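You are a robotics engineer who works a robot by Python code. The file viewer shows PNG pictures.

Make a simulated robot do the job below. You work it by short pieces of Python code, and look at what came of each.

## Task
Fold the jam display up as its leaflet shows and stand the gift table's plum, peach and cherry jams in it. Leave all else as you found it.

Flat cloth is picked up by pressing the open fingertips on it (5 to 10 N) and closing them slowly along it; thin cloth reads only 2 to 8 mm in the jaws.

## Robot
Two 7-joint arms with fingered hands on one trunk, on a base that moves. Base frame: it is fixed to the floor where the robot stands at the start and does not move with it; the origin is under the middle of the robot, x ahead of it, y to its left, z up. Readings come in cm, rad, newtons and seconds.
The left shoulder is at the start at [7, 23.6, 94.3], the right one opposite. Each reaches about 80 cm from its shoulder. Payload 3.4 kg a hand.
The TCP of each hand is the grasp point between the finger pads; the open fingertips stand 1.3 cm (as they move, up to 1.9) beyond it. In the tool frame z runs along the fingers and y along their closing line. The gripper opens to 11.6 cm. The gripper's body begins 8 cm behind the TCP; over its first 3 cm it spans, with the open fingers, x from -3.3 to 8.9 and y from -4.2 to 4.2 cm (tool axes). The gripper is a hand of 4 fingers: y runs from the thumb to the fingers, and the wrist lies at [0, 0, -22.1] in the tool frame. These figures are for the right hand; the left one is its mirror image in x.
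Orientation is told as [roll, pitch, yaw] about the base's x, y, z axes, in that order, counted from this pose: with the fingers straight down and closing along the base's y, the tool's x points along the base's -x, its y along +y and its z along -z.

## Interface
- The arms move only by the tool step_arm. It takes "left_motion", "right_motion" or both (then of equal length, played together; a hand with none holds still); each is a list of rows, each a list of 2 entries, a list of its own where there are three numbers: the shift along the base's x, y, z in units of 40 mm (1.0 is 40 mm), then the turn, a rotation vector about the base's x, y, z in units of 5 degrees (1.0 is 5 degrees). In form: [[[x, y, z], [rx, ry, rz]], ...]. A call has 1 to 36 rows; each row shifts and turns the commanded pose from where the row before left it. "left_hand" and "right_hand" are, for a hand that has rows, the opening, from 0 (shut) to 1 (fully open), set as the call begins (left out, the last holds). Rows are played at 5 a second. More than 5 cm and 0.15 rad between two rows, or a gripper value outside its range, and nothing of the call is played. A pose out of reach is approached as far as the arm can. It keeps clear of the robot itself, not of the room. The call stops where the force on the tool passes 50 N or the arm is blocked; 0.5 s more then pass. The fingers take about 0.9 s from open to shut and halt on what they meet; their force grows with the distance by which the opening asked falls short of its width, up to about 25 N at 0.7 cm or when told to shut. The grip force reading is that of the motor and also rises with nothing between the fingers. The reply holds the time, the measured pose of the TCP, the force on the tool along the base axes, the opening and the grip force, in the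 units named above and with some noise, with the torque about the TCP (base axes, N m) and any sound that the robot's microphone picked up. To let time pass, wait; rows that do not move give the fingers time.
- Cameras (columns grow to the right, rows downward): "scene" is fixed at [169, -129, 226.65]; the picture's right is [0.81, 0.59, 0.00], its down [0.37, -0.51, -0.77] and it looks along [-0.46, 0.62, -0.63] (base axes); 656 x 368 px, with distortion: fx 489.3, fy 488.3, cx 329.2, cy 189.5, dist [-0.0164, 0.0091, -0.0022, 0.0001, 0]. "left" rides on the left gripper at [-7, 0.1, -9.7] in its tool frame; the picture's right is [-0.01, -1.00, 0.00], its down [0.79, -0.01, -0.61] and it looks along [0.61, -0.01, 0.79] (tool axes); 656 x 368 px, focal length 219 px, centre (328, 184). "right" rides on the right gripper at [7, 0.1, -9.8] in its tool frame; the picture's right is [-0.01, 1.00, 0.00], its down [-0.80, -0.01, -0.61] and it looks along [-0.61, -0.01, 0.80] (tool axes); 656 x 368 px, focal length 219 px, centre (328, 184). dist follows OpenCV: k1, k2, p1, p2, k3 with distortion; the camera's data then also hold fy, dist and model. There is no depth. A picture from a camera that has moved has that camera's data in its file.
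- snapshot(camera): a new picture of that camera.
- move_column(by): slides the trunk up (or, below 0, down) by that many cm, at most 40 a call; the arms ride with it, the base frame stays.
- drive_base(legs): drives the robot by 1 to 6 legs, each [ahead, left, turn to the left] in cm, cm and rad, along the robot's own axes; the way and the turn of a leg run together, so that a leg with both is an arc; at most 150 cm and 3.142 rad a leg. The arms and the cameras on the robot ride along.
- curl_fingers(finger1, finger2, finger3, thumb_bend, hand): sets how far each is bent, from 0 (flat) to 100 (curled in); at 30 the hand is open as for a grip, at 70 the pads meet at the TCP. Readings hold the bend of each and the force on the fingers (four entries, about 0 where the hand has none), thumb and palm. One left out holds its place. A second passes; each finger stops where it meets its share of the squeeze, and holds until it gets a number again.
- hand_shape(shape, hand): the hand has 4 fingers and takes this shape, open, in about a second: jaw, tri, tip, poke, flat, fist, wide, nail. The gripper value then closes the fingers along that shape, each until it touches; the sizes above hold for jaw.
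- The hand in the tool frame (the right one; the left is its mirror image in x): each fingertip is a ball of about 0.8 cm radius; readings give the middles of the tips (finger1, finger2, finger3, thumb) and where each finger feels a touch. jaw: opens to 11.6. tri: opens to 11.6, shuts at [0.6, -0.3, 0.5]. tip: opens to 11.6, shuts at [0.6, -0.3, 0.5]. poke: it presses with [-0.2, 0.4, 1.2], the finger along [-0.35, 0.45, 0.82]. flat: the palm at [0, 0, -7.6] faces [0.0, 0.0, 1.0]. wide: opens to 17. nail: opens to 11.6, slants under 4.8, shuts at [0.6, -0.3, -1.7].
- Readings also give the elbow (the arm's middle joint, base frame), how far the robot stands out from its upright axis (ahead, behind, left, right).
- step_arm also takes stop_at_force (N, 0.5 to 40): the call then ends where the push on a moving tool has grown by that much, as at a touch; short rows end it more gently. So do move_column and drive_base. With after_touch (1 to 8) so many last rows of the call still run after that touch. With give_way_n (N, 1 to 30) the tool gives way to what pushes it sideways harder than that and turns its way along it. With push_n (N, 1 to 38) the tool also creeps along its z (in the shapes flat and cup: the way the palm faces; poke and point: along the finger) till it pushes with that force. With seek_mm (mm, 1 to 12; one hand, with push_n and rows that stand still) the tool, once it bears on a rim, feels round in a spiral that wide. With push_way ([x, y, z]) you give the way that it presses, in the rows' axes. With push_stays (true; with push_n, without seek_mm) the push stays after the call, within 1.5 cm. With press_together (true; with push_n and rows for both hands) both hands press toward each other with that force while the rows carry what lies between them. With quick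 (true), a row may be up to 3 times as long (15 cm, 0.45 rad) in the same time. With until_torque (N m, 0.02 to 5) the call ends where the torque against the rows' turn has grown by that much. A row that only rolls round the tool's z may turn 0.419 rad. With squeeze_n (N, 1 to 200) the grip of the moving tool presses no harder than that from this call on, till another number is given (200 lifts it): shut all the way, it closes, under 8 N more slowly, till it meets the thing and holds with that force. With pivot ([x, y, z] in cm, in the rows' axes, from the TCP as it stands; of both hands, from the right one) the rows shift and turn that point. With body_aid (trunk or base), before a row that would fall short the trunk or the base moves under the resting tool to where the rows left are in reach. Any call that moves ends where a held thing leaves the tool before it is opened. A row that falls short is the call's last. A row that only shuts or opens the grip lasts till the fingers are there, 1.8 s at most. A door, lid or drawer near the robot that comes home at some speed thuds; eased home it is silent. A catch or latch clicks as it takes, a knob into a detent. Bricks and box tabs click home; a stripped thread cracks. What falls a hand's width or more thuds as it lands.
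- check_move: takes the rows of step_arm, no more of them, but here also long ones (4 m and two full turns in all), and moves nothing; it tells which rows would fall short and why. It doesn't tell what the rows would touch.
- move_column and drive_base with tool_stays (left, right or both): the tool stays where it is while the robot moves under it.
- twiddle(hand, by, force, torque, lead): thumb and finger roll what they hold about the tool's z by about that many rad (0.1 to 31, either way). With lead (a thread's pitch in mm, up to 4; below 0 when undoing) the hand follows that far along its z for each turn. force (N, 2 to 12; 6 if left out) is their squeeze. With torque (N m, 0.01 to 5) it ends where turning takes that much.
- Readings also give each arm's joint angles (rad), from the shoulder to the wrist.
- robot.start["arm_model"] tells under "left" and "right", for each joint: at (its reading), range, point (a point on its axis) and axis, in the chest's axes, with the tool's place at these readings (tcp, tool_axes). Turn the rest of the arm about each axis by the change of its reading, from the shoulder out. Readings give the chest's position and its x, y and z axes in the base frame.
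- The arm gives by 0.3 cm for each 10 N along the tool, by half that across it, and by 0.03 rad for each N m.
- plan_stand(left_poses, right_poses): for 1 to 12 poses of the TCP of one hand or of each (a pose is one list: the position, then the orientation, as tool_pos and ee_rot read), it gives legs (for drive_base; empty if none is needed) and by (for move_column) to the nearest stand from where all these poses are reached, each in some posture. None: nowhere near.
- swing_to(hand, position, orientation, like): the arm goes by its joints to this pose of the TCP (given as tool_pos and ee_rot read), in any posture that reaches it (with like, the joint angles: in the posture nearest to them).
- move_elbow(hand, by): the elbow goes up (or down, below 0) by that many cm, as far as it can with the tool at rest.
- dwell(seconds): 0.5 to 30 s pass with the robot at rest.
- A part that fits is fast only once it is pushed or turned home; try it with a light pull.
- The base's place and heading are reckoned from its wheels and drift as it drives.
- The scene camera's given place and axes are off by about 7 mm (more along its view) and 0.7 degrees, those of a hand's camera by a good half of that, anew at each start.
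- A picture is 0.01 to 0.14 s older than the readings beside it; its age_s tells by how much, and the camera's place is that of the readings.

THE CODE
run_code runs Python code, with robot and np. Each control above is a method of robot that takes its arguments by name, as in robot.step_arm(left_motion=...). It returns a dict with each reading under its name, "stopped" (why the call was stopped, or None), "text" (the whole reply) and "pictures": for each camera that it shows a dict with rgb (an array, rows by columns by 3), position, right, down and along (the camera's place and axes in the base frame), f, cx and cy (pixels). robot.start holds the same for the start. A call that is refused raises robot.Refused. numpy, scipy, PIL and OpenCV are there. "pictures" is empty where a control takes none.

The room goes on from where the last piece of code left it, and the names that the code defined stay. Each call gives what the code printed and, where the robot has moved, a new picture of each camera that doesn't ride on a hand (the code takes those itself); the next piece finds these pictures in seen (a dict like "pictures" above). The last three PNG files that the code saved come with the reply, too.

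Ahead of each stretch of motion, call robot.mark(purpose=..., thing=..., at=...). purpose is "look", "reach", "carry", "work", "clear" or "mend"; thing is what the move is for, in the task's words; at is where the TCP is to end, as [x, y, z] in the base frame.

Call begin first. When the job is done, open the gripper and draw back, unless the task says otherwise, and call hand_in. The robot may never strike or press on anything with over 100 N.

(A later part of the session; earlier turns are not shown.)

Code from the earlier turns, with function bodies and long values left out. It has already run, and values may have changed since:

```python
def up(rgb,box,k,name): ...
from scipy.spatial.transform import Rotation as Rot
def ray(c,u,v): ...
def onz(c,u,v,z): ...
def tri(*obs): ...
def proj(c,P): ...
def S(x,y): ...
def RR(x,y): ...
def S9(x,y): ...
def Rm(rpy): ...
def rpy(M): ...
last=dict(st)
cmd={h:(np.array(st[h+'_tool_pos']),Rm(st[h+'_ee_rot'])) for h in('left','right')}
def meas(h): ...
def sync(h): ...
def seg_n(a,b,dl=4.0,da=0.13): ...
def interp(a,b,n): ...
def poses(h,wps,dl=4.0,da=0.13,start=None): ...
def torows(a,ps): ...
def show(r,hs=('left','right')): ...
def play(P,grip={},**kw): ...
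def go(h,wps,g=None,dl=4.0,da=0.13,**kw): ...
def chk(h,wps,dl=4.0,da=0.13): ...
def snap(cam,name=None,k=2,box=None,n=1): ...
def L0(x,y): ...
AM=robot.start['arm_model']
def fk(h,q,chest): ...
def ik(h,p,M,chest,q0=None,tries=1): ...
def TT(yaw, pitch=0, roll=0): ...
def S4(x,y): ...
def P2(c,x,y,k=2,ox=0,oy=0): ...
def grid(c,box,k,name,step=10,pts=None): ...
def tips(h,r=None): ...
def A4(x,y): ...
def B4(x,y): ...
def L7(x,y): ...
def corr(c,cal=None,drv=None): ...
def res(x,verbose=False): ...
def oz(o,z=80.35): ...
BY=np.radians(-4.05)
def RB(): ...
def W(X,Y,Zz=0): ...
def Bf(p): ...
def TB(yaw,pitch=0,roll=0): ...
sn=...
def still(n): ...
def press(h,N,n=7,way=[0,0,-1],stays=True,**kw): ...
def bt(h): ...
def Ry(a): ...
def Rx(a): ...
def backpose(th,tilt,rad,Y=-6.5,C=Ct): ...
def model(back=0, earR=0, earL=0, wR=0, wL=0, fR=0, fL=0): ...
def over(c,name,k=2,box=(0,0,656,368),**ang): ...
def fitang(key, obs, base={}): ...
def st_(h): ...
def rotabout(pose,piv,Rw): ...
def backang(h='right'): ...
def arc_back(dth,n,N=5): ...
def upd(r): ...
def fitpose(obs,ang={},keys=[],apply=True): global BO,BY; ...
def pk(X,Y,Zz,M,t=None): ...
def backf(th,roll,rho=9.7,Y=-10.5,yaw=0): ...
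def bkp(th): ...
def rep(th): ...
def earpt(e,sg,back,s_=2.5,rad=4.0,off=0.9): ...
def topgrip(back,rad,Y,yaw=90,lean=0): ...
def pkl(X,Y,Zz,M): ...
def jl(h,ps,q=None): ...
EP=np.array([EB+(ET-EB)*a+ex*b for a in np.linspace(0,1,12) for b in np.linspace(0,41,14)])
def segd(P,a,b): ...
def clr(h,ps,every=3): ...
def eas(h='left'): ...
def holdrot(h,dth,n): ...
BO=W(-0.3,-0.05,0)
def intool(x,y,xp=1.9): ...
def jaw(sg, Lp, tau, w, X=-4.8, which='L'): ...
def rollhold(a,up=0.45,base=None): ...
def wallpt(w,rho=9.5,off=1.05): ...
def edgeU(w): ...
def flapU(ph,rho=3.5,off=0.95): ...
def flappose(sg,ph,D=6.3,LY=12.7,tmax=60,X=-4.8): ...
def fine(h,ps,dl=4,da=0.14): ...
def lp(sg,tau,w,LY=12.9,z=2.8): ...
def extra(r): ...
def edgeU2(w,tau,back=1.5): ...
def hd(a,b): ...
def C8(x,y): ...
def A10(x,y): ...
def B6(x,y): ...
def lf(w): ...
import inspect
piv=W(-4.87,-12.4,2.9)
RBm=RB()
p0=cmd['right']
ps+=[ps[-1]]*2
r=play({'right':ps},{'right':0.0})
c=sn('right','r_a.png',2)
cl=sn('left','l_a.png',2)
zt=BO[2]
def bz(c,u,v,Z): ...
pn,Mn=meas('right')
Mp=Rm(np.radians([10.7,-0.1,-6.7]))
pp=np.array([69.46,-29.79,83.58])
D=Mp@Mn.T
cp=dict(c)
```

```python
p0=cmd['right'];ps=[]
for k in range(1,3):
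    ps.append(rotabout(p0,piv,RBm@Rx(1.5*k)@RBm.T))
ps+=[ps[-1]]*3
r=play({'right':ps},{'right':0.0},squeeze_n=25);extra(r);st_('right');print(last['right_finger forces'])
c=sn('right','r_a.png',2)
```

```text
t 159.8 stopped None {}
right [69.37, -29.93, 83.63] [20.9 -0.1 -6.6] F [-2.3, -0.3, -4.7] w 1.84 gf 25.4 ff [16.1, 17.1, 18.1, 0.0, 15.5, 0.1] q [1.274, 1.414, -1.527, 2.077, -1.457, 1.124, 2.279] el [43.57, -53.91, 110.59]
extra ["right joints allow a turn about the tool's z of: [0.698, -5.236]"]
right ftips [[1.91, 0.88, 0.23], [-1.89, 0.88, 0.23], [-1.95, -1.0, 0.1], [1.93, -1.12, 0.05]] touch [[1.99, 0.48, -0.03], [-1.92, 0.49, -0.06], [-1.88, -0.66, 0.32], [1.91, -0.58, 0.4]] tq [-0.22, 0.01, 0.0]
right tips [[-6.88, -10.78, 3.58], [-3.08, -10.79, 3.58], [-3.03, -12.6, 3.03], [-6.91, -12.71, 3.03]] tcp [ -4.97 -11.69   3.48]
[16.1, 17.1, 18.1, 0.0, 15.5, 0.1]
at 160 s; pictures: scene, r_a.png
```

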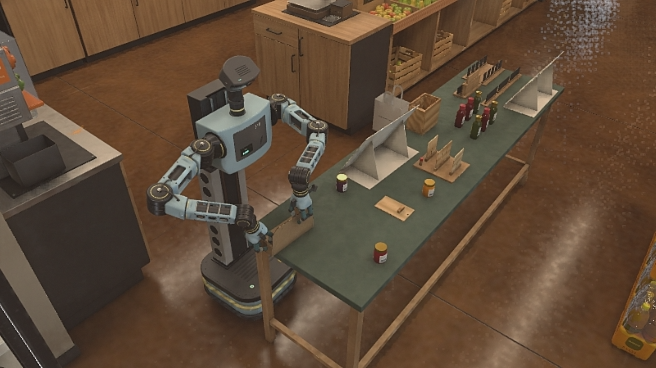

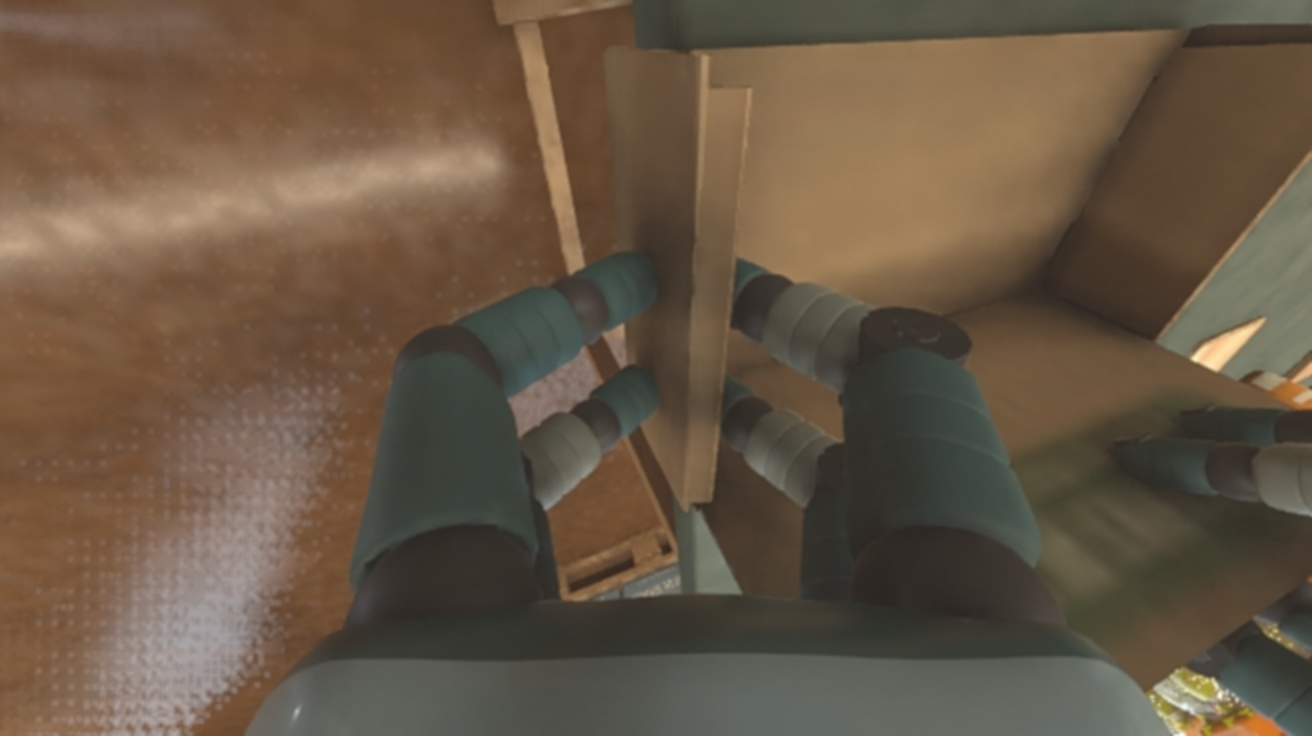

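```python
p0=cmd['right'];ps=[];piv2=W(-4.87,-12.3,3.0)
for k in range(1,6):
    q=rotabout(p0,piv2,RBm@Rx(-4.0*k)@RBm.T)
    ps.append((q[0]+RBm@np.array([0,0.04*k,-0.02*k]),q[1]))
ps+=[ps[-1]]*1
print(Bf(ps[-1][0]))
r=play({'right':ps},{'right':0.0},squeeze_n=12);extra(r);st_('right');print(last['right_finger forces'])
c=sn('right','r_a.png',2)
```

```text
[ -4.87       -11.28670131   3.34461651]
t 161.4 stopped None {'heard': 'click, click'}
right [69.56, -29.56, 83.44] [ 1.1  0.  -6.8] F [-3.1, -6.1, 0.2] w 1.88 gf 11.8 ff [3.2, 3.5, 8.0, 0.0, 4.6, 0.1] q [1.335, 1.204, -1.545, 2.108, -1.735, 1.433, 2.606] el [49.13, -51.94, 109.89]
extra ["right joints allow a turn about the tool's z of: [0.349, -5.585]", 'heard: click, click']
right ftips [[1.87, 0.85, 0.06], [-1.84, 0.88, 0.13], [-1.93, -1.12, 0.14], [1.93, -1.28, 0.16]] touch [[1.79, 0.29, 0.09], [-1.86, 0.28, 0.12], [-1.79, -0.78, 0.25], [1.91, -0.71, 0.13]] tq [-0.02, -0.03, -0.08]
right tips [[-6.69, -10.44, 3.25], [-2.98, -10.43, 3.18], [-2.9, -12.43, 3.13], [-6.77, -12.56, 3.1]] tcp [ -4.83 -11.3    3.29]
[3.2, 3.5, 8.0, 0.0, 4.6, 0.1]
at 161 s; pictures: scene, r_a.png
```

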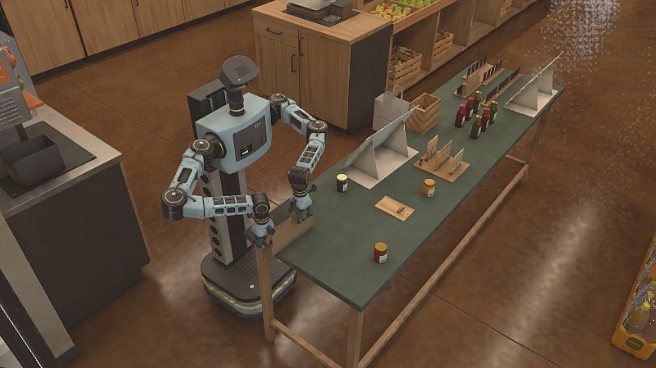

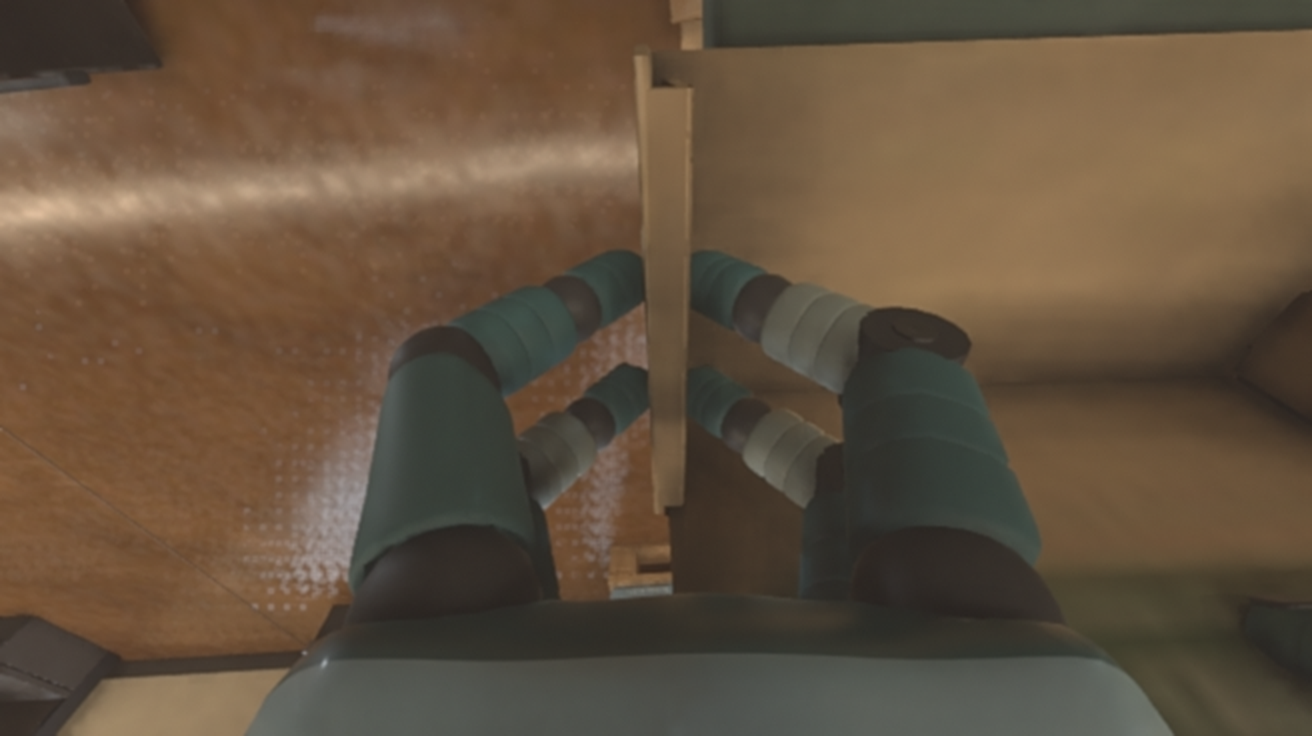

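```python
s1=sn('scene','s_a.png',6,(190,230,370,368),n=8)
up(s1['rgb'],(320,40,580,280),5,'s_b.png')
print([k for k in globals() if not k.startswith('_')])
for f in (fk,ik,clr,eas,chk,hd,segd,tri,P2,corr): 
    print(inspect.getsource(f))
```

```text
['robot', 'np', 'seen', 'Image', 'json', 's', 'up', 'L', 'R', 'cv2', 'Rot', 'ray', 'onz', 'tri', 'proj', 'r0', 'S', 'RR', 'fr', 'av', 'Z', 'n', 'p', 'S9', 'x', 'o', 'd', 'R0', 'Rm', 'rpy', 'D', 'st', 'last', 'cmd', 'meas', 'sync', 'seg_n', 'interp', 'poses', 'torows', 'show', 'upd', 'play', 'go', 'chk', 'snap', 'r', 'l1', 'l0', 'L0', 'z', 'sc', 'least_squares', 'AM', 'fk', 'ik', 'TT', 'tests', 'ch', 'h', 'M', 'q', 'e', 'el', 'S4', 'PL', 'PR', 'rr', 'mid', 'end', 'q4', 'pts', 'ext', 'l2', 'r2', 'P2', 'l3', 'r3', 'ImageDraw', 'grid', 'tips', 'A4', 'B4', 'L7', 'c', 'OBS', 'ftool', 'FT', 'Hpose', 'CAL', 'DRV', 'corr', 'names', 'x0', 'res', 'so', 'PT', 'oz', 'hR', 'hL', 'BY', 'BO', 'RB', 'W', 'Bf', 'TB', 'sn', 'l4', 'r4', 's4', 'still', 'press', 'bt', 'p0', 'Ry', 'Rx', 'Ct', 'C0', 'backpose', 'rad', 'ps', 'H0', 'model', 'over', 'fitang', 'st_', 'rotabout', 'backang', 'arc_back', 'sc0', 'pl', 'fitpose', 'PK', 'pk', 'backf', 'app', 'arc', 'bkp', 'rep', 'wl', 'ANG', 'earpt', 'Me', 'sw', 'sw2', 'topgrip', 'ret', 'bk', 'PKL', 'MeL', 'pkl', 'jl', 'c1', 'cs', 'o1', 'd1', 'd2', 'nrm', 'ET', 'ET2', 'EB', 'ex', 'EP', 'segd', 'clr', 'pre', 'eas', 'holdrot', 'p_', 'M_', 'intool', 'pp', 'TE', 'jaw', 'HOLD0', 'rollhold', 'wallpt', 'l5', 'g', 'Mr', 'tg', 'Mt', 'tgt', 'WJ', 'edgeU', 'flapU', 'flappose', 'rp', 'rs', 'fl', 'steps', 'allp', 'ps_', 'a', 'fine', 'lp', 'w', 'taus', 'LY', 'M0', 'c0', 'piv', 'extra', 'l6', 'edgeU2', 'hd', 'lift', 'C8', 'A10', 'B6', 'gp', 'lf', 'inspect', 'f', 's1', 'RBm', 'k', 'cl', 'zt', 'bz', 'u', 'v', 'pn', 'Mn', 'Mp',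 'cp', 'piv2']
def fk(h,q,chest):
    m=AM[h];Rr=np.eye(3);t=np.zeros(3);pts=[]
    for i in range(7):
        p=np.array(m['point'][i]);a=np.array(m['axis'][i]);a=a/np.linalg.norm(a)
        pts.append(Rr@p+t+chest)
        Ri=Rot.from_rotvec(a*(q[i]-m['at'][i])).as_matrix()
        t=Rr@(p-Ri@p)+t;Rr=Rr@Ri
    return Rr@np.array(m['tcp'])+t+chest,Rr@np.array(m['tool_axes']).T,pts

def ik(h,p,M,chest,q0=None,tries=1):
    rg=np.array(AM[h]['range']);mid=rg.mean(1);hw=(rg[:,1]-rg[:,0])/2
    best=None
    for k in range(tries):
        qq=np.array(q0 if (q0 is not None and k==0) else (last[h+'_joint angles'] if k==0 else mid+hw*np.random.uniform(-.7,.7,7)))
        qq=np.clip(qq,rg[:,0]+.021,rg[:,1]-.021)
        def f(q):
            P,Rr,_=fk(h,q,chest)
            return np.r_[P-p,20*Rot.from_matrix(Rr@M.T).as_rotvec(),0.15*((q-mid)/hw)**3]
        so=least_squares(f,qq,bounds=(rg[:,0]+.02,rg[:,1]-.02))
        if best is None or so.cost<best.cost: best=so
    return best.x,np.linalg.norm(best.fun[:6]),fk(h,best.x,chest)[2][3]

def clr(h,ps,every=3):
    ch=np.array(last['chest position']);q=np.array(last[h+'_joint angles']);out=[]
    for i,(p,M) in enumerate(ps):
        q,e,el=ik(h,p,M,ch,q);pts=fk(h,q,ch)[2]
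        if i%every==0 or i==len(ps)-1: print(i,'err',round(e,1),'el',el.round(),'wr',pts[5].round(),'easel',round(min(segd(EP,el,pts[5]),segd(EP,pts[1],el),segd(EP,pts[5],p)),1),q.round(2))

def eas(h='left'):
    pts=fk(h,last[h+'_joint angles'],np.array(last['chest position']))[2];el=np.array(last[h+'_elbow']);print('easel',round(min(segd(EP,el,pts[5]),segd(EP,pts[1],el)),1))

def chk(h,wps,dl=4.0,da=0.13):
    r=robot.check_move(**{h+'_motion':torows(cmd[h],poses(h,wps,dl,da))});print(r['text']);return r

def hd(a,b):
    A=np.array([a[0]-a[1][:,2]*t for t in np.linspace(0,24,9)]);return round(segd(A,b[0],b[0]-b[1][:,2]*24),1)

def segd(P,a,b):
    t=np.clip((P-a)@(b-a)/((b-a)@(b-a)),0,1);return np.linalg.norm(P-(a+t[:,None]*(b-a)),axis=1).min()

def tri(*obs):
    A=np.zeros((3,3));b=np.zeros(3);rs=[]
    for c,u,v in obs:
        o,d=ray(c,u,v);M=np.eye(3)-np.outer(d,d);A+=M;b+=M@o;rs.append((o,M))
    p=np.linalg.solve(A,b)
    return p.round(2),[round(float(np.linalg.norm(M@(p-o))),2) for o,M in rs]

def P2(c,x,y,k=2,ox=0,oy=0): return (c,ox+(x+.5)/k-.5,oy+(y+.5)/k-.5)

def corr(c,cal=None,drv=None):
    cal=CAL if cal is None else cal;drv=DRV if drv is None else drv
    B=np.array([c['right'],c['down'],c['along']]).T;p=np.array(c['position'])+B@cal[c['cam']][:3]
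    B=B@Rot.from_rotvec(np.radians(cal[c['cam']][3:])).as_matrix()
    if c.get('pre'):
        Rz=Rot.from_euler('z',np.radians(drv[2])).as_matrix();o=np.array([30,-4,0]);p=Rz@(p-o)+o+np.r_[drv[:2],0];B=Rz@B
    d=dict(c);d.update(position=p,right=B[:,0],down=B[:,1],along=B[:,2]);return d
at 161 s; pictures: s_a.png, s_b.png
```

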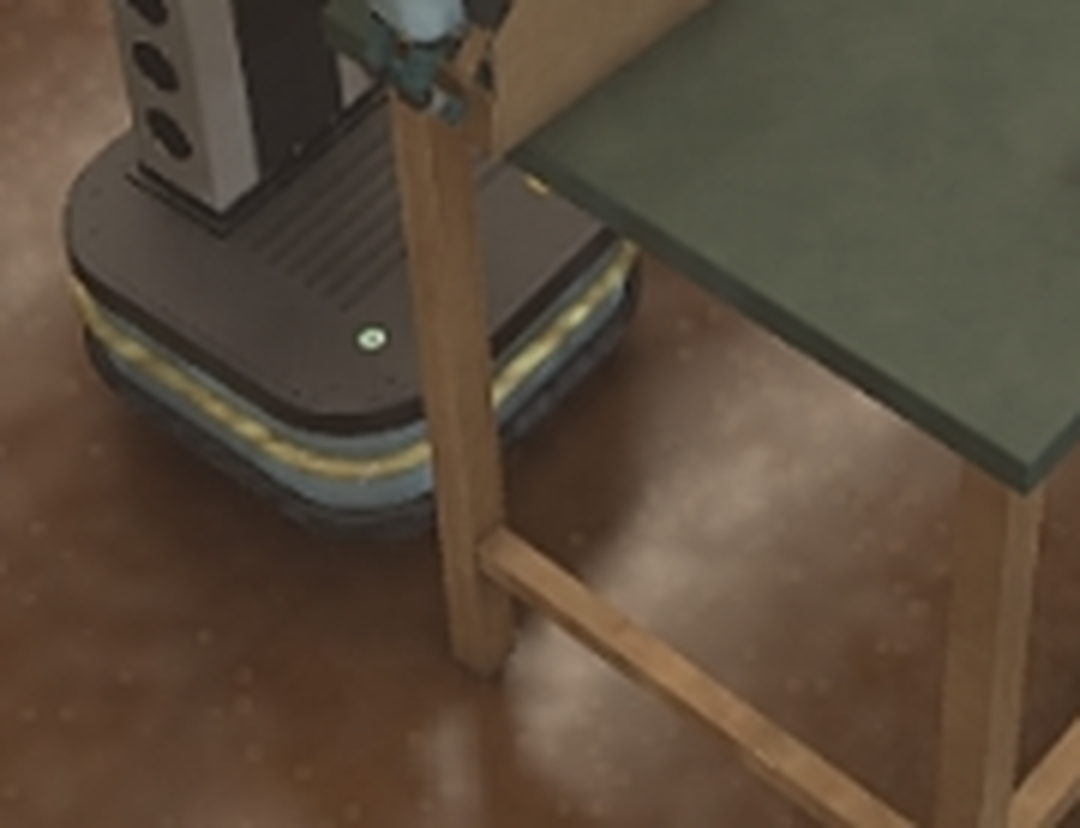

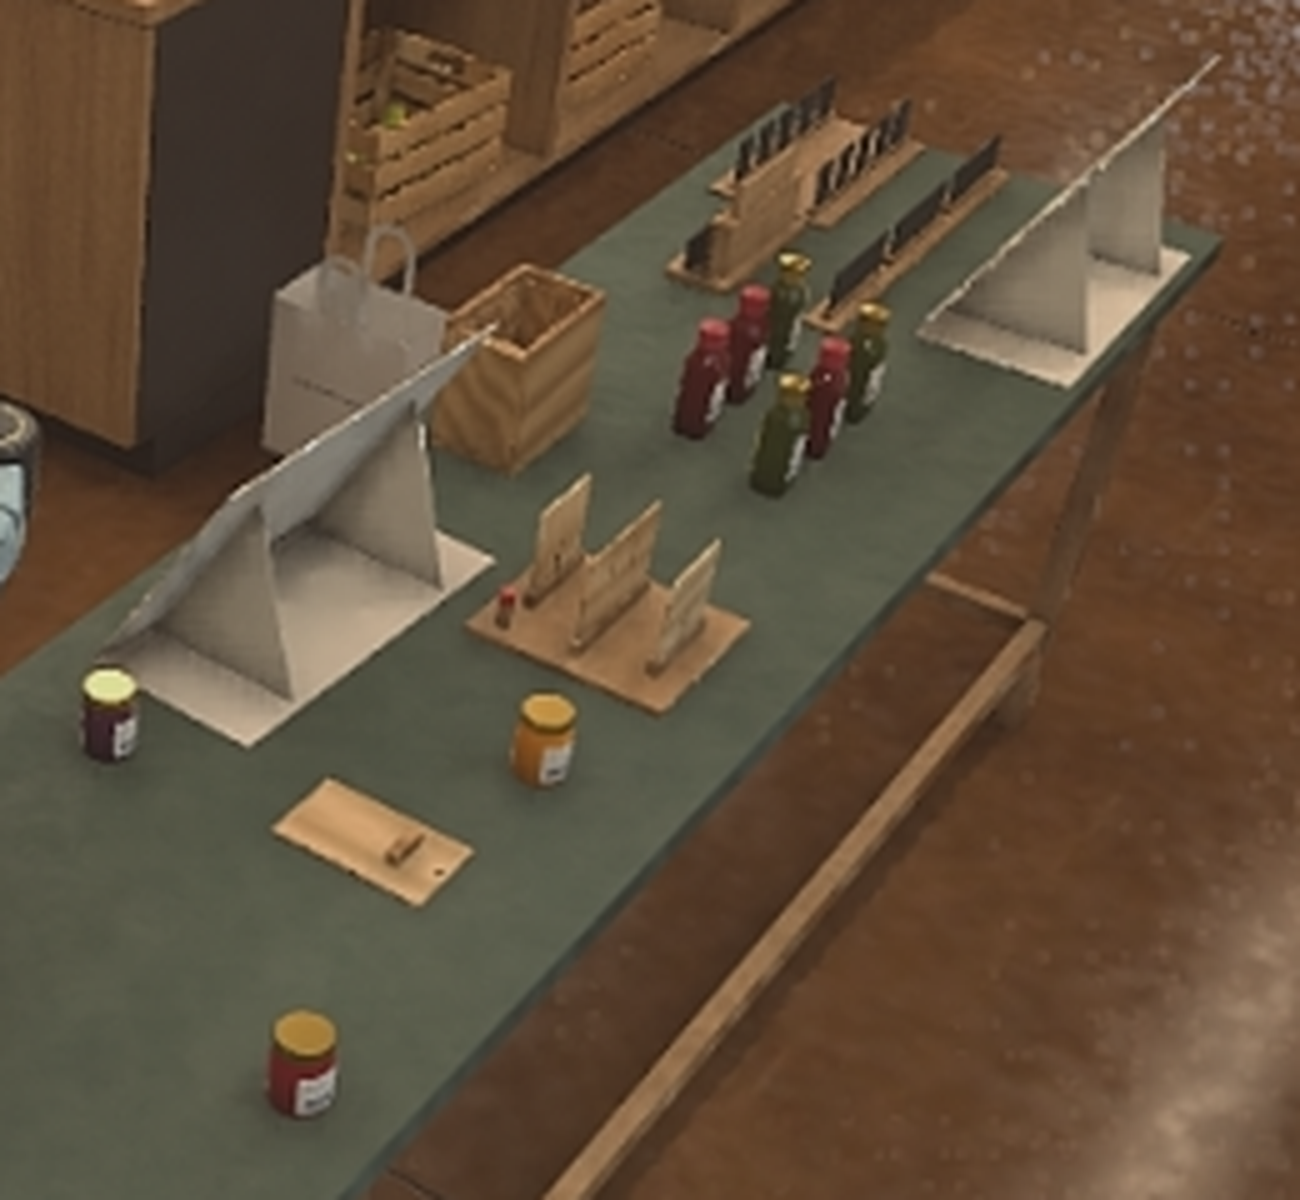

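```python
for n,(x,y) in dict(plum=(110,686),peach=(548,712),cherry=(305,1033)).items():
    print(n,[onz(*P2(s1,x,y,5,320,40),z).round(1) for z in (87.3,)])
for n,(x,y) in dict(st1=(468,625),st2=(660,713),st3=(750,625),b1=(275,829),b2=(420,905),b3=(472,852),b4=(330,779),e1=(247,745),e2=(493,560)).items():
    print(n,onz(*P2(s1,x,y,5,320,40),80.5).round(1))
for n,(x,y,z) in dict(legfoot=(483,678,0),legfoot_l=(513,650,0),legfoot_r=(452,655,0),col=(222,208,22),col2=(258,178,22),colr=(137,165,22),basecorner=(370,530,2),basefront=(560,420,2),baseside=(170,450,2)).items():
    print(n,onz(*P2(s1,x,y,6,190,230),z).round(1))
print(np.array(AM['right']['range']).round(2), np.array(AM['left']['range']).round(2)); print(EP.min(0),EP.max(0),len(EP))
print(np.array(AM['right']['point']).round(1))
s2=sn('scene','s_a.png',5,(150,40,350,260),n=4)
```

```text
plum [array([71.6, 20.9, 87.3])]
peach [array([106. ,  41.7,  87.3])]
cherry [array([109. ,  -6.5,  87.3])]
st1 [90.  58.  80.5]
st2 [111.7  56.4  80.5]
st3 [112.9  75.1  80.5]
b1 [90.7 19.8 80.5]
b2 [106.2  18.8  80.5]
b3 [106.6  27.7  80.5]
b4 [91.1 28.9 80.5]
e1 [82.3 28.5 80.5]
e2 [86.7 69.7 80.5]
legfoot [ 60.8 -25.1   0. ]
legfoot_l [ 61.1 -21.4   0. ]
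legfoot_r [ 57.1 -24.9   0. ]
col [ 19.5 -11.8  22. ]
col2 [19.5 -7.1 22. ]
colr [  9.3 -12.6  22. ]
basecorner [ 43.4 -20.4   2. ]
basefront [49.3 -0.6  2. ]
baseside [ 22.3 -24.8   2. ]
[[-1.15  2.97]
 [-0.4   2.57]
 [-2.57  2.57]
 [ 0.03  2.51]
 [-2.86  2.86]
 [-2.01  2.01]
 [-3.    3.  ]] [[-1.15  2.97]
 [-0.4   2.57]
 [-2.57  2.57]
 [ 0.03  2.51]
 [-2.86  2.86]
 [-2.01  2.01]
 [-3.    3.  ]]
[63.80290023 28.57141271 79.42914353] [ 83.12940318  71.77751316 107.08367495] 168
[[  6.7 -16.9   0. ]
 [  6.7 -23.6   0. ]
 [ 11.1 -29.6   3.4]
 [ 23.2 -41.8  12.4]
 [ 31.6 -39.6  17.5]
 [ 47.4 -29.7  26.4]
 [ 47.4 -29.7  20.8]]
at 161 s; pictures: s_a.png
```

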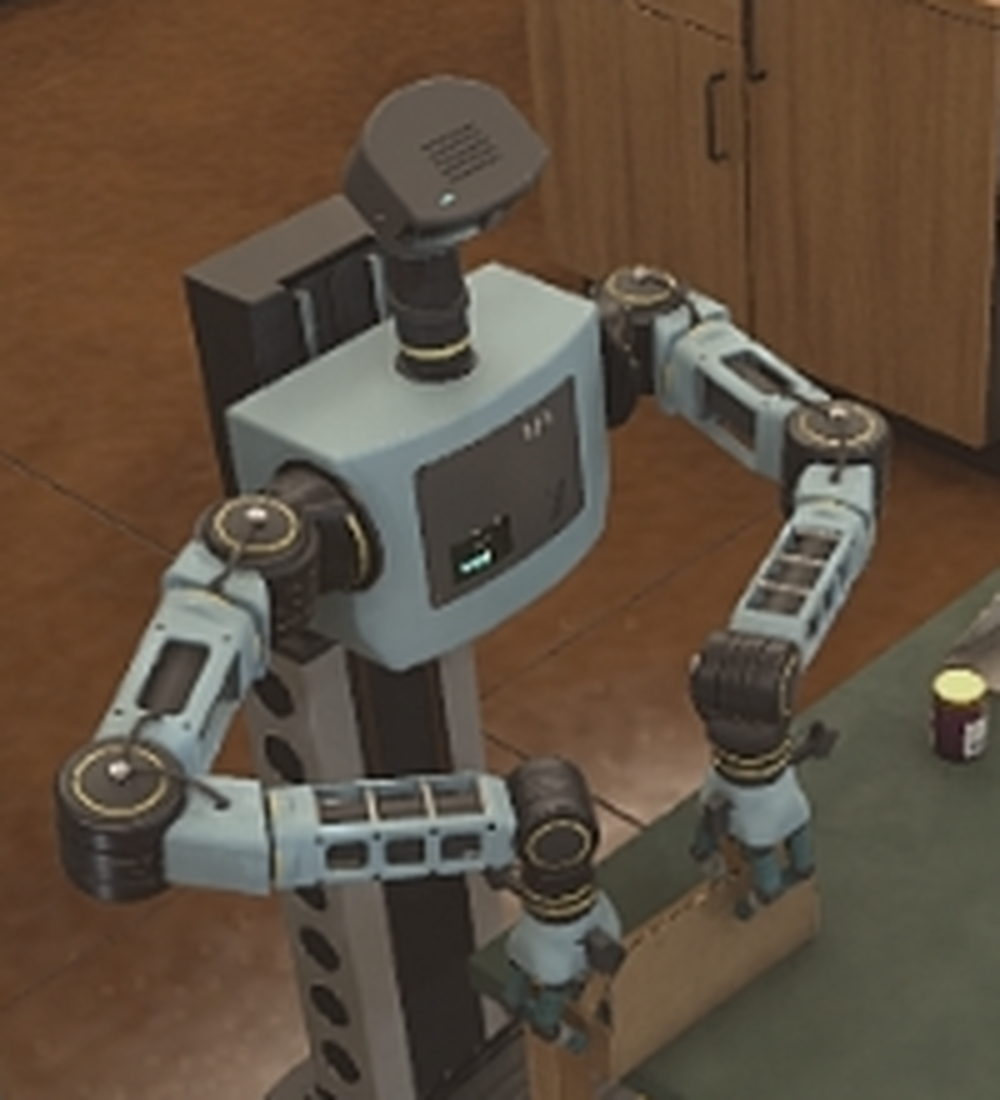

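```python
def ony(c,u,v,y):
    o,d=ray(c,u,v);return o+d*(y-o[1])/d[1]
for n,(x,y,Y) in dict(bfr=(398,668,-19),bmid=(520,615,-4),tfr=(345,465,-20),tmid=(480,385,-4),tback=(228,410,-20)).items(): print(n,ony(*P2(s2,x,y,5,150,40),Y).round(1))
PLUM=np.array([72.0,20.95,87.4]);PEACH=np.array([106.3,41.7,87.3]);CHER=np.array([109.4,-6.4,87.3])
def pr(p,M): return [*map(float,p),*map(float,rpy(M))]
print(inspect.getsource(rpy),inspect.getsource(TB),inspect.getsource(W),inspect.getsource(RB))
zz=np.array([0,0,-.5])
for yl,yr in((90,90),(270,90),(270,270)):
    Lp=[pr(PEACH+zz,TT(yl)),pr([72,-9,87],TT(yl)),pr([72,-2,87],TT(yl))];Rp=[pr(CHER+zz,TT(yr)),pr([72,-16,87],TT(yr))]
    r=robot.plan_stand(left_poses=Lp,right_poses=Rp);print(yl,yr,r['text'])
```

```text
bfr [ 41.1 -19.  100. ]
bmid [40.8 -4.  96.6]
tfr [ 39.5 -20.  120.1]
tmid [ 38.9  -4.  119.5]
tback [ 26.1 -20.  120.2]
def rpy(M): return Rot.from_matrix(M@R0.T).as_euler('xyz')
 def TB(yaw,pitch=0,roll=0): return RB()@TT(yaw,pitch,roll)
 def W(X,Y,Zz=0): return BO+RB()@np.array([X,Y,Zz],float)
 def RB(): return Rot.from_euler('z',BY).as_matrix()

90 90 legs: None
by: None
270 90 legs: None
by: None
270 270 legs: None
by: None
at 161 s; pictures: scene
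```

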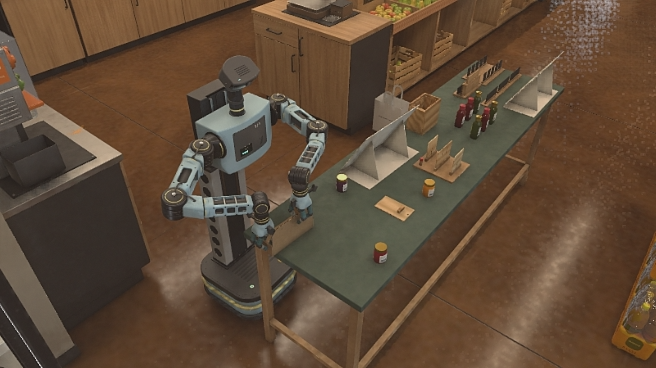

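```python
E00=np.array([63.8,30.9,80]);E10=np.array([79.5,28.6,107]);E01=np.array([67.6,73.6,80]);E11=np.array([83.3,71.3,107])
EF=np.array([(E00*(1-a)+E10*a)*(1-b)+(E01*(1-a)+E11*a)*b for a in np.linspace(0,1,14) for b in np.linspace(0,1,25)])
def ev(h,p,M,ch,q0=None,tries=1):
    q,e,el=ik(h,p,M,np.array(ch,float),q0,tries);pts=fk(h,q,np.array(ch,float))[2]
    return q,round(e,2),el.round(),round(min(segd(EF,el,pts[5]),segd(EF,pts[1],el)),1),round(float(np.linalg.norm(pts[5]-pts[1])),1)
for xb,yb,cz in((48,6,122),(50,6,122),(52,6,122),(52,6,127),(55,6,127),(55,6,132)):
    ch=[xb,yb-.35,cz];print(ch)
    for h,p,M,n in(('left',PEACH+zz,TT(90),'peach'),('left',PEACH+zz,TT(90,-12),'peach t12'),('right',CHER+zz,TT(90),'cherry'),('right',CHER+zz,TT(0,-12),'cherry t12'),('left',np.array([72,-9,87.]),TT(84),'mid'),('right',np.array([71,-16,87.]),TT(84),'rslot')):
        q,e,el,c_,d_=ev(h,p,M,ch);print('  ',n,e,el,c_,d_,q.round(2))
```

```text
[48, 5.65, 122]
   peach 0.0 [ 77.  45. 116.] 8.2 54.6 [ 1.32  0.69 -1.58  0.88 -1.61  1.32  0.2 ]
   peach t12 0.0 [ 73.  49. 116.] 6.7 50.4 [ 1.24  0.9  -1.5   1.23 -1.78  1.14  0.37]
   cherry 0.0 [ 81. -17. 116.] 43.4 57.4 [ 1.34  0.05 -1.6   0.49 -1.64  1.35  0.44]
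   cherry t12 0.0 [ 81. -24. 115.] 43.2 53.1 [ 1.32  0.32 -1.6   1.02 -1.87  1.2   2.33]
   mid 0.0 [ 79.  20. 114.] 10.6 44.0 [ 1.26 -0.23 -1.78  1.62 -1.88  1.45  1.8 ]
   rslot 2.3 [ 57. -41. 107.] 44.6 24.0 [ 0.01  1.06 -0.61  2.49 -2.27  1.71  1.16]
[50, 5.65, 122]
   peach 0.0 [ 77.  47. 117.] 8.4 52.7 [ 1.31  0.79 -1.58  1.06 -1.63  1.32  0.27]
   peach t12 0.0 [ 73.  50. 116.] 6.8 48.6 [ 1.21  0.97 -1.48  1.36 -1.81  1.14  0.42]
   cherry 0.0 [ 83. -21. 116.] 45.3 55.5 [ 1.36  0.2  -1.65  0.79 -1.64  1.34  0.6 ]
   cherry t12 0.0 [ 82. -26. 115.] 43.2 51.3 [ 1.3   0.39 -1.58  1.17 -1.92  1.23  2.41]
   mid 0.0 [ 81.  20. 113.] 10.5 43.2 [ 1.24 -0.25 -1.79  1.66 -1.9   1.47  1.86]
   rslot 3.46 [ 58. -40. 106.] 44.2 24.0 [-0.09  0.99 -0.54  2.49 -2.31  1.77  1.13]
[52, 5.65, 122]
   peach 0.0 [ 78.  49. 117.] 8.6 50.9 [ 1.3   0.88 -1.57  1.2  -1.66  1.32  0.33]
   peach t12 0.0 [ 74.  51. 116.] 6.9 46.7 [ 1.18  1.04 -1.46  1.47 -1.84  1.14  0.47]
   cherry 0.0 [ 85. -23. 116.] 45.9 53.6 [ 1.37  0.3  -1.67  0.98 -1.65  1.33  0.7 ]
   cherry t12 0.0 [ 83. -27. 115.] 43.2 49.4 [ 1.27  0.45 -1.56  1.3  -1.96  1.26  2.48]
   mid 0.0 [ 83.  19. 112.] 10.4 42.5 [ 1.21 -0.27 -1.8   1.7  -1.93  1.49  1.91]
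   rslot 4.58 [ 58. -39. 104.] 43.7 24.0 [-0.18  0.93 -0.5   2.49 -2.36  1.83  1.09]
[52, 5.65, 127]
   peach 0.0 [ 78.  47. 119.] 10.6 52.4 [ 1.19  0.81 -1.54  1.09 -1.69  1.23  0.29]
   peach t12 0.0 [ 74.  50. 119.] 8.9 48.4 [ 1.08  0.98 -1.46  1.37 -1.88  1.04  0.45]
   cherry 0.0 [ 85. -21. 118.] 45.6 55.0 [ 1.26  0.23 -1.64  0.84 -1.71  1.26  0.64]
   cherry t12 0.0 [ 83. -26. 117.] 43.2 51.0 [ 1.17  0.4  -1.55  1.19 -2.03  1.18  2.45]
   mid 0.0 [ 81.  20. 113.] 10.6 44.3 [ 1.03 -0.24 -1.83  1.6  -2.1   1.49  1.83]
   rslot 1.81 [ 57. -41. 112.] 44.8 24.0 [-0.3   1.06 -0.61  2.49 -2.55  1.54  1.15]
[55, 5.65, 127]
   peach 0.0 [ 79.  50. 120.] 10.9 49.7 [ 1.15  0.93 -1.52  1.28 -1.73  1.23  0.38]
   peach t12 0.0 [ 75.  52. 119.] 9.1 45.8 [ 1.02  1.08 -1.42  1.52 -1.93  1.04  0.52]
   cherry 0.0 [ 87. -25. 119.] 46.1 52.3 [ 1.26  0.35 -1.67  1.09 -1.74  1.26  0.78]
   cherry t12 0.0 [ 85. -28. 116.] 43.2 48.3 [ 1.11  0.48 -1.5   1.37 -2.12  1.23  2.53]
   mid 0.0 [ 83.  19. 112.] 10.5 43.5 [ 0.97 -0.27 -1.85  1.65 -2.15  1.53  1.9 ]
   rslot 3.19 [ 56. -39. 111.] 44.2 24.0 [-0.49  0.95 -0.5   2.49 -2.66  1.59  1.06]
[55, 5.65, 132]
   peach 0.0 [ 80.  48. 122.] 12.9 51.7 [ 1.05  0.84 -1.51  1.14 -1.76  1.14  0.33]
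   peach t12 0.0 [ 76.  51. 122.] 11.0 48.0 [ 0.95  0.99 -1.44  1.39 -1.95  0.94  0.49]
   cherry 0.0 [ 86. -22. 121.] 46.0 54.2 [ 1.15  0.27 -1.65  0.92 -1.79  1.19  0.71]
   cherry t12 0.0 [ 84. -26. 119.] 43.2 50.4 [ 1.03  0.42 -1.5   1.23 -2.17  1.13  2.5 ]
   mid 0.0 [ 80.  20. 114.] 11.0 45.8 [ 0.82 -0.24 -1.87  1.52 -2.29  1.48  1.81]
   rslot 0.0 [ 64. -43. 121.] 45.4 24.8 [ 0.2   1.26 -1.39  2.46 -2.74  1.24  1.48]
at 161 s; pictures: none, as the robot has not moved
```

```python
def ss(t): return t*t*(3-2*t)
def Rz(a): return Rot.from_euler('z',np.radians(a)).as_matrix()
pl0,Ml0=cmd['left']
psL=[(pl0,Ml0)]*3+[(pl0+[0,0,z],Ml0) for z in(1.5,4,6.3)]
a=pl0+[0,0,6.8];b=PLUM+[0,0,7.0];y0=83.5;y1=266.
for i in range(1,25):
    t=i/24;u=ss(t)*0.5+t*0.5
    p=a+(b-a)*u;p[2]=a[2]+(b[2]-a[2])*max(0,(t-.6)/.4)
    psL.append((p,TT(y0+(y1-y0)*t)))
pr0,Mr0=cmd['right'];BOn=np.array([76.6,-9.0,80.15]);dyaw=2.4
rel=pr0-BO
psR=[(pr0,Mr0)]*6
for i in range(1,19):
    t=ss(min(1,max(0,(i-1)/16)));lift_=0.3*min(1,i/2,(18-i)/2)
    psR.append((BO+(BOn-BO)*t+Rz(dyaw*t)@rel+[0,0,lift_],Rz(dyaw*t)@Mr0))
psR+=[psR[-1]]*(len(psL)-len(psR))
print(len(psL),psR[-1][0].round(1))
print(robot.check_move(left_motion=torows(cmd['left'],psL),right_motion=torows(cmd['right'],psR))['text'])
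clr('left',psL,4)
```

```text
30 [ 71.  -19.9  83.5]
left hand would fall short: row 24, 25, 26, 27, 28, 29, 30 (row 24: joint 3, 7 at its end (1 is at the shoulder); short by 0.9 cm and 0.07 rad; another posture of the arm reaches the last pose; with body_aid the robot looks for a place from which the rows are in reach)
left fingertips at the last pose, as now bent (base frame): [[72.6, 19.0, 93.3], [72.8, 22.8, 93.4], [71.6, 22.8, 93.3], [71.4, 19.1, 93.3]]
right fingertips at the last pose, as now bent (base frame): [[69.1, -19.0, 83.5], [72.9, -19.2, 83.5], [72.7, -21.2, 83.3], [69.0, -21.1, 83.3]]
0 err 0.0 el [ 63.  13. 115.] wr [ 76. -14. 112.] easel 24.0 [ 1.66 -0.14 -1.71  1.1  -1.42  1.47  1.1 ]
4 err 0.0 el [ 63.  13. 117.] wr [ 76. -14. 116.] easel 25.3 [ 1.76 -0.14 -1.72  1.09 -1.32  1.51  1.09]
8 err 0.0 el [ 63.  16. 120.] wr [ 76. -12. 119.] easel 24.8 [ 1.86 -0.03 -1.75  1.22 -1.23  1.51  1.5 ]
12 err 0.0 el [ 62.  22. 122.] wr [ 75.  -6. 119.] easel 23.4 [ 1.92  0.19 -1.8   1.47 -1.21  1.45  2.04]
16 err 0.0 el [ 60.  28. 123.] wr [ 74.   1. 119.] easel 22.5 [ 2.    0.42 -1.88  1.7  -1.19  1.41  2.53]
20 err 0.0 el [ 57.  34. 123.] wr [ 73.   9. 119.] easel 20.5 [ 2.08  0.66 -1.97  1.86 -1.2   1.4   2.97]
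24 err 3.1 el [ 53.  34. 130.] wr [ 76.  17. 118.] easel 13.5 [ 2.46  0.6  -2.55  1.84 -0.81  1.16  2.98]
28 err 9.7 el [ 53.  38. 125.] wr [ 80.  27. 116.] easel 4.7 [ 2.32  0.8  -2.55  1.61 -0.75  1.3   2.98]
29 err 11.4 el [ 53.  38. 124.] wr [ 80.  29. 115.] easel 2.7 [ 2.28  0.82 -2.55  1.55 -0.72  1.32  2.98]
at 161 s; pictures: scene
```

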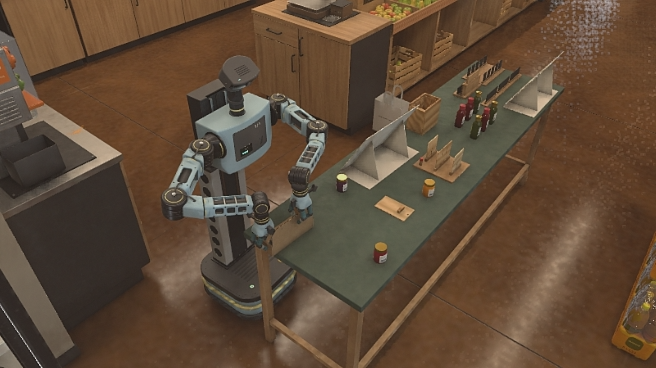

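```python
psL=[(pl0,Ml0)]*3+[(pl0+[0,0,z],Ml0) for z in(1.5,4,6.3)]
y1=-85.
for i in range(1,23):
    t=i/22;u=ss(t)*0.5+t*0.5
    p=a+(b-a)*u;p[2]=a[2]+(b[2]-a[2])*max(0,(t-.6)/.4)
    psL.append((p,TT(y0+(y1-y0)*t)))
psR=psR[:len(psL)]
print(robot.check_move(left_motion=torows(cmd['left'],psL),right_motion=torows(cmd['right'],psR))['text'])
clr('left',psL+[(PLUM+[0,0,-2.6],TT(-85))],4)
def handpts(h,p,M,w=8):
    sx=-1 if h=='left' else 1;P=[]
    for x in(-3.3,3.3):
        for y,z in((w/2+1.5,1),(6.9,-3.5),(5,-8),(4.2,-12),(4,-20)):
            P+=[[x,y,z],[x,-y,z]]
    for y in(-2.5,2.5):
        for z in(-8,-12): P.append([sx*8.9,y,z])
    return p+np.array(P)@M.T
EE=np.array([E00*(1-t)+E10*t for t in np.linspace(0,1,60)]);EFF=np.r_[EF,EE]
def hc(h,p,M): return round(float(np.linalg.norm(handpts(h,p,M)[:,None]-EFF[None],axis=2).min()),1)
print([hc('left',*p) for p in psL[-10:]],hc('left',PLUM+[0,0,-2.6],TT(-85)))
```

```text
every row is in reach
left fingertips at the last pose, as now bent (base frame): [[72.8, 19.1, 93.4], [72.5, 22.8, 93.5], [71.3, 22.7, 93.4], [71.7, 19.0, 93.4]]
right fingertips at the last pose, as now bent (base frame): [[69.1, -19.0, 83.5], [72.9, -19.2, 83.5], [72.7, -21.2, 83.3], [69.0, -21.1, 83.3]]
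0 err 0.0 el [ 63.  13. 115.] wr [ 76. -14. 112.] easel 24.0 [ 1.66 -0.14 -1.71  1.1  -1.42  1.47  1.1 ]
4 err 0.0 el [ 63.  13. 117.] wr [ 76. -14. 116.] easel 25.3 [ 1.76 -0.14 -1.72  1.09 -1.32  1.51  1.09]
8 err 0.0 el [ 63.  16. 120.] wr [ 76. -11. 119.] easel 24.6 [ 1.86 -0.01 -1.74  1.24 -1.24  1.51  0.7 ]
12 err 0.0 el [ 62.  23. 121.] wr [ 75.  -5. 119.] easel 22.7 [ 1.9   0.23 -1.78  1.51 -1.24  1.47  0.18]
16 err 0.0 el [ 60.  30. 121.] wr [ 74.   3. 119.] easel 21.0 [ 1.92  0.51 -1.79  1.74 -1.27  1.48 -0.4 ]
20 err 0.0 el [ 57.  37. 119.] wr [ 73.  11. 119.] easel 18.3 [ 1.91  0.78 -1.78  1.91 -1.34  1.53 -1.03]
24 err 0.0 el [ 53.  41. 117.] wr [ 72.  18. 117.] easel 11.9 [ 1.85  1.01 -1.74  1.99 -1.41  1.57 -1.68]
28 err 0.0 el [ 51.  43. 111.] wr [ 72.  21. 107.] easel 8.7 [ 1.47  1.11 -1.64  2.   -1.68  1.44 -2.16]
[14.7, 12.6, 10.6, 8.9, 7.5, 6.4, 5.7, 5.4, 4.7, 4.3] 4.8
at 161 s; pictures: scene
```

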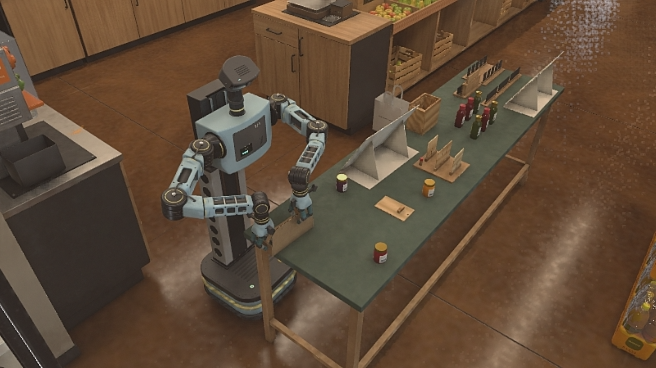

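```python
robot.mark(purpose="reach",thing="plum jam (left hand), while the right hand slides the jam display back onto the table",at=psL[-1][0].round(1).tolist())
r=play({'left':psL,'right':psR},{'left':0.69});extra(r);eas()
BO=BOn.copy();BY=BY+np.radians(dyaw);print(BY);st_('right')
cl=sn('left','l_a.png',2);c=sn('right','r_a.png',2)
```

```text
t 169.6 stopped None {}
left [71.88, 20.94, 93.82] [ -0.1   0.  -84.9] F [0.4, 0.0, 0.2] w 7.89 gf 0.0 ff [0.1, 0.1, 0.0, 0.0, 0.0, 0.0] q [1.466, 1.11, -1.347, 2.03, -1.555, 1.707, -2.14] el [50.87, 42.87, 111.49]
right [71.01, -19.86, 83.7] [ 0.9  0.1 -4.1] F [0.8, 1.4, 0.3] w 1.88 gf 11.9 ff [4.1, 5.4, 5.8, 0.0, 3.6, 0.0] q [1.367, 0.876, -1.566, 2.023, -1.751, 1.477, 2.798] el [55.99, -46.92, 108.7]
extra ["left joints allow a turn about the tool's z of: [0.873, -5.061]", "right joints allow a turn about the tool's z of: [0.175, -5.76]"]
easel 14.1
-0.06989703589261612
right ftips [[1.83, 0.82, 0.1], [-1.92, 0.97, 0.2], [-1.88, -1.09, 0.11], [1.92, -1.22, 0.21]] touch [[1.79, 0.27, 0.04], [-1.88, 0.51, 0.18], [-1.78, -0.67, 0.25], [1.84, -0.64, 0.18]] tq [0.02, -0.01, 0.0]
right tips [[-6.65, -10.4, 3.46], [-2.9, -10.25, 3.36], [-2.94, -12.32, 3.42], [-6.74, -12.44, 3.32]] tcp [ -4.82 -11.22   3.55]
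at 170 s; pictures: scene, l_a.png, r_a.png
```

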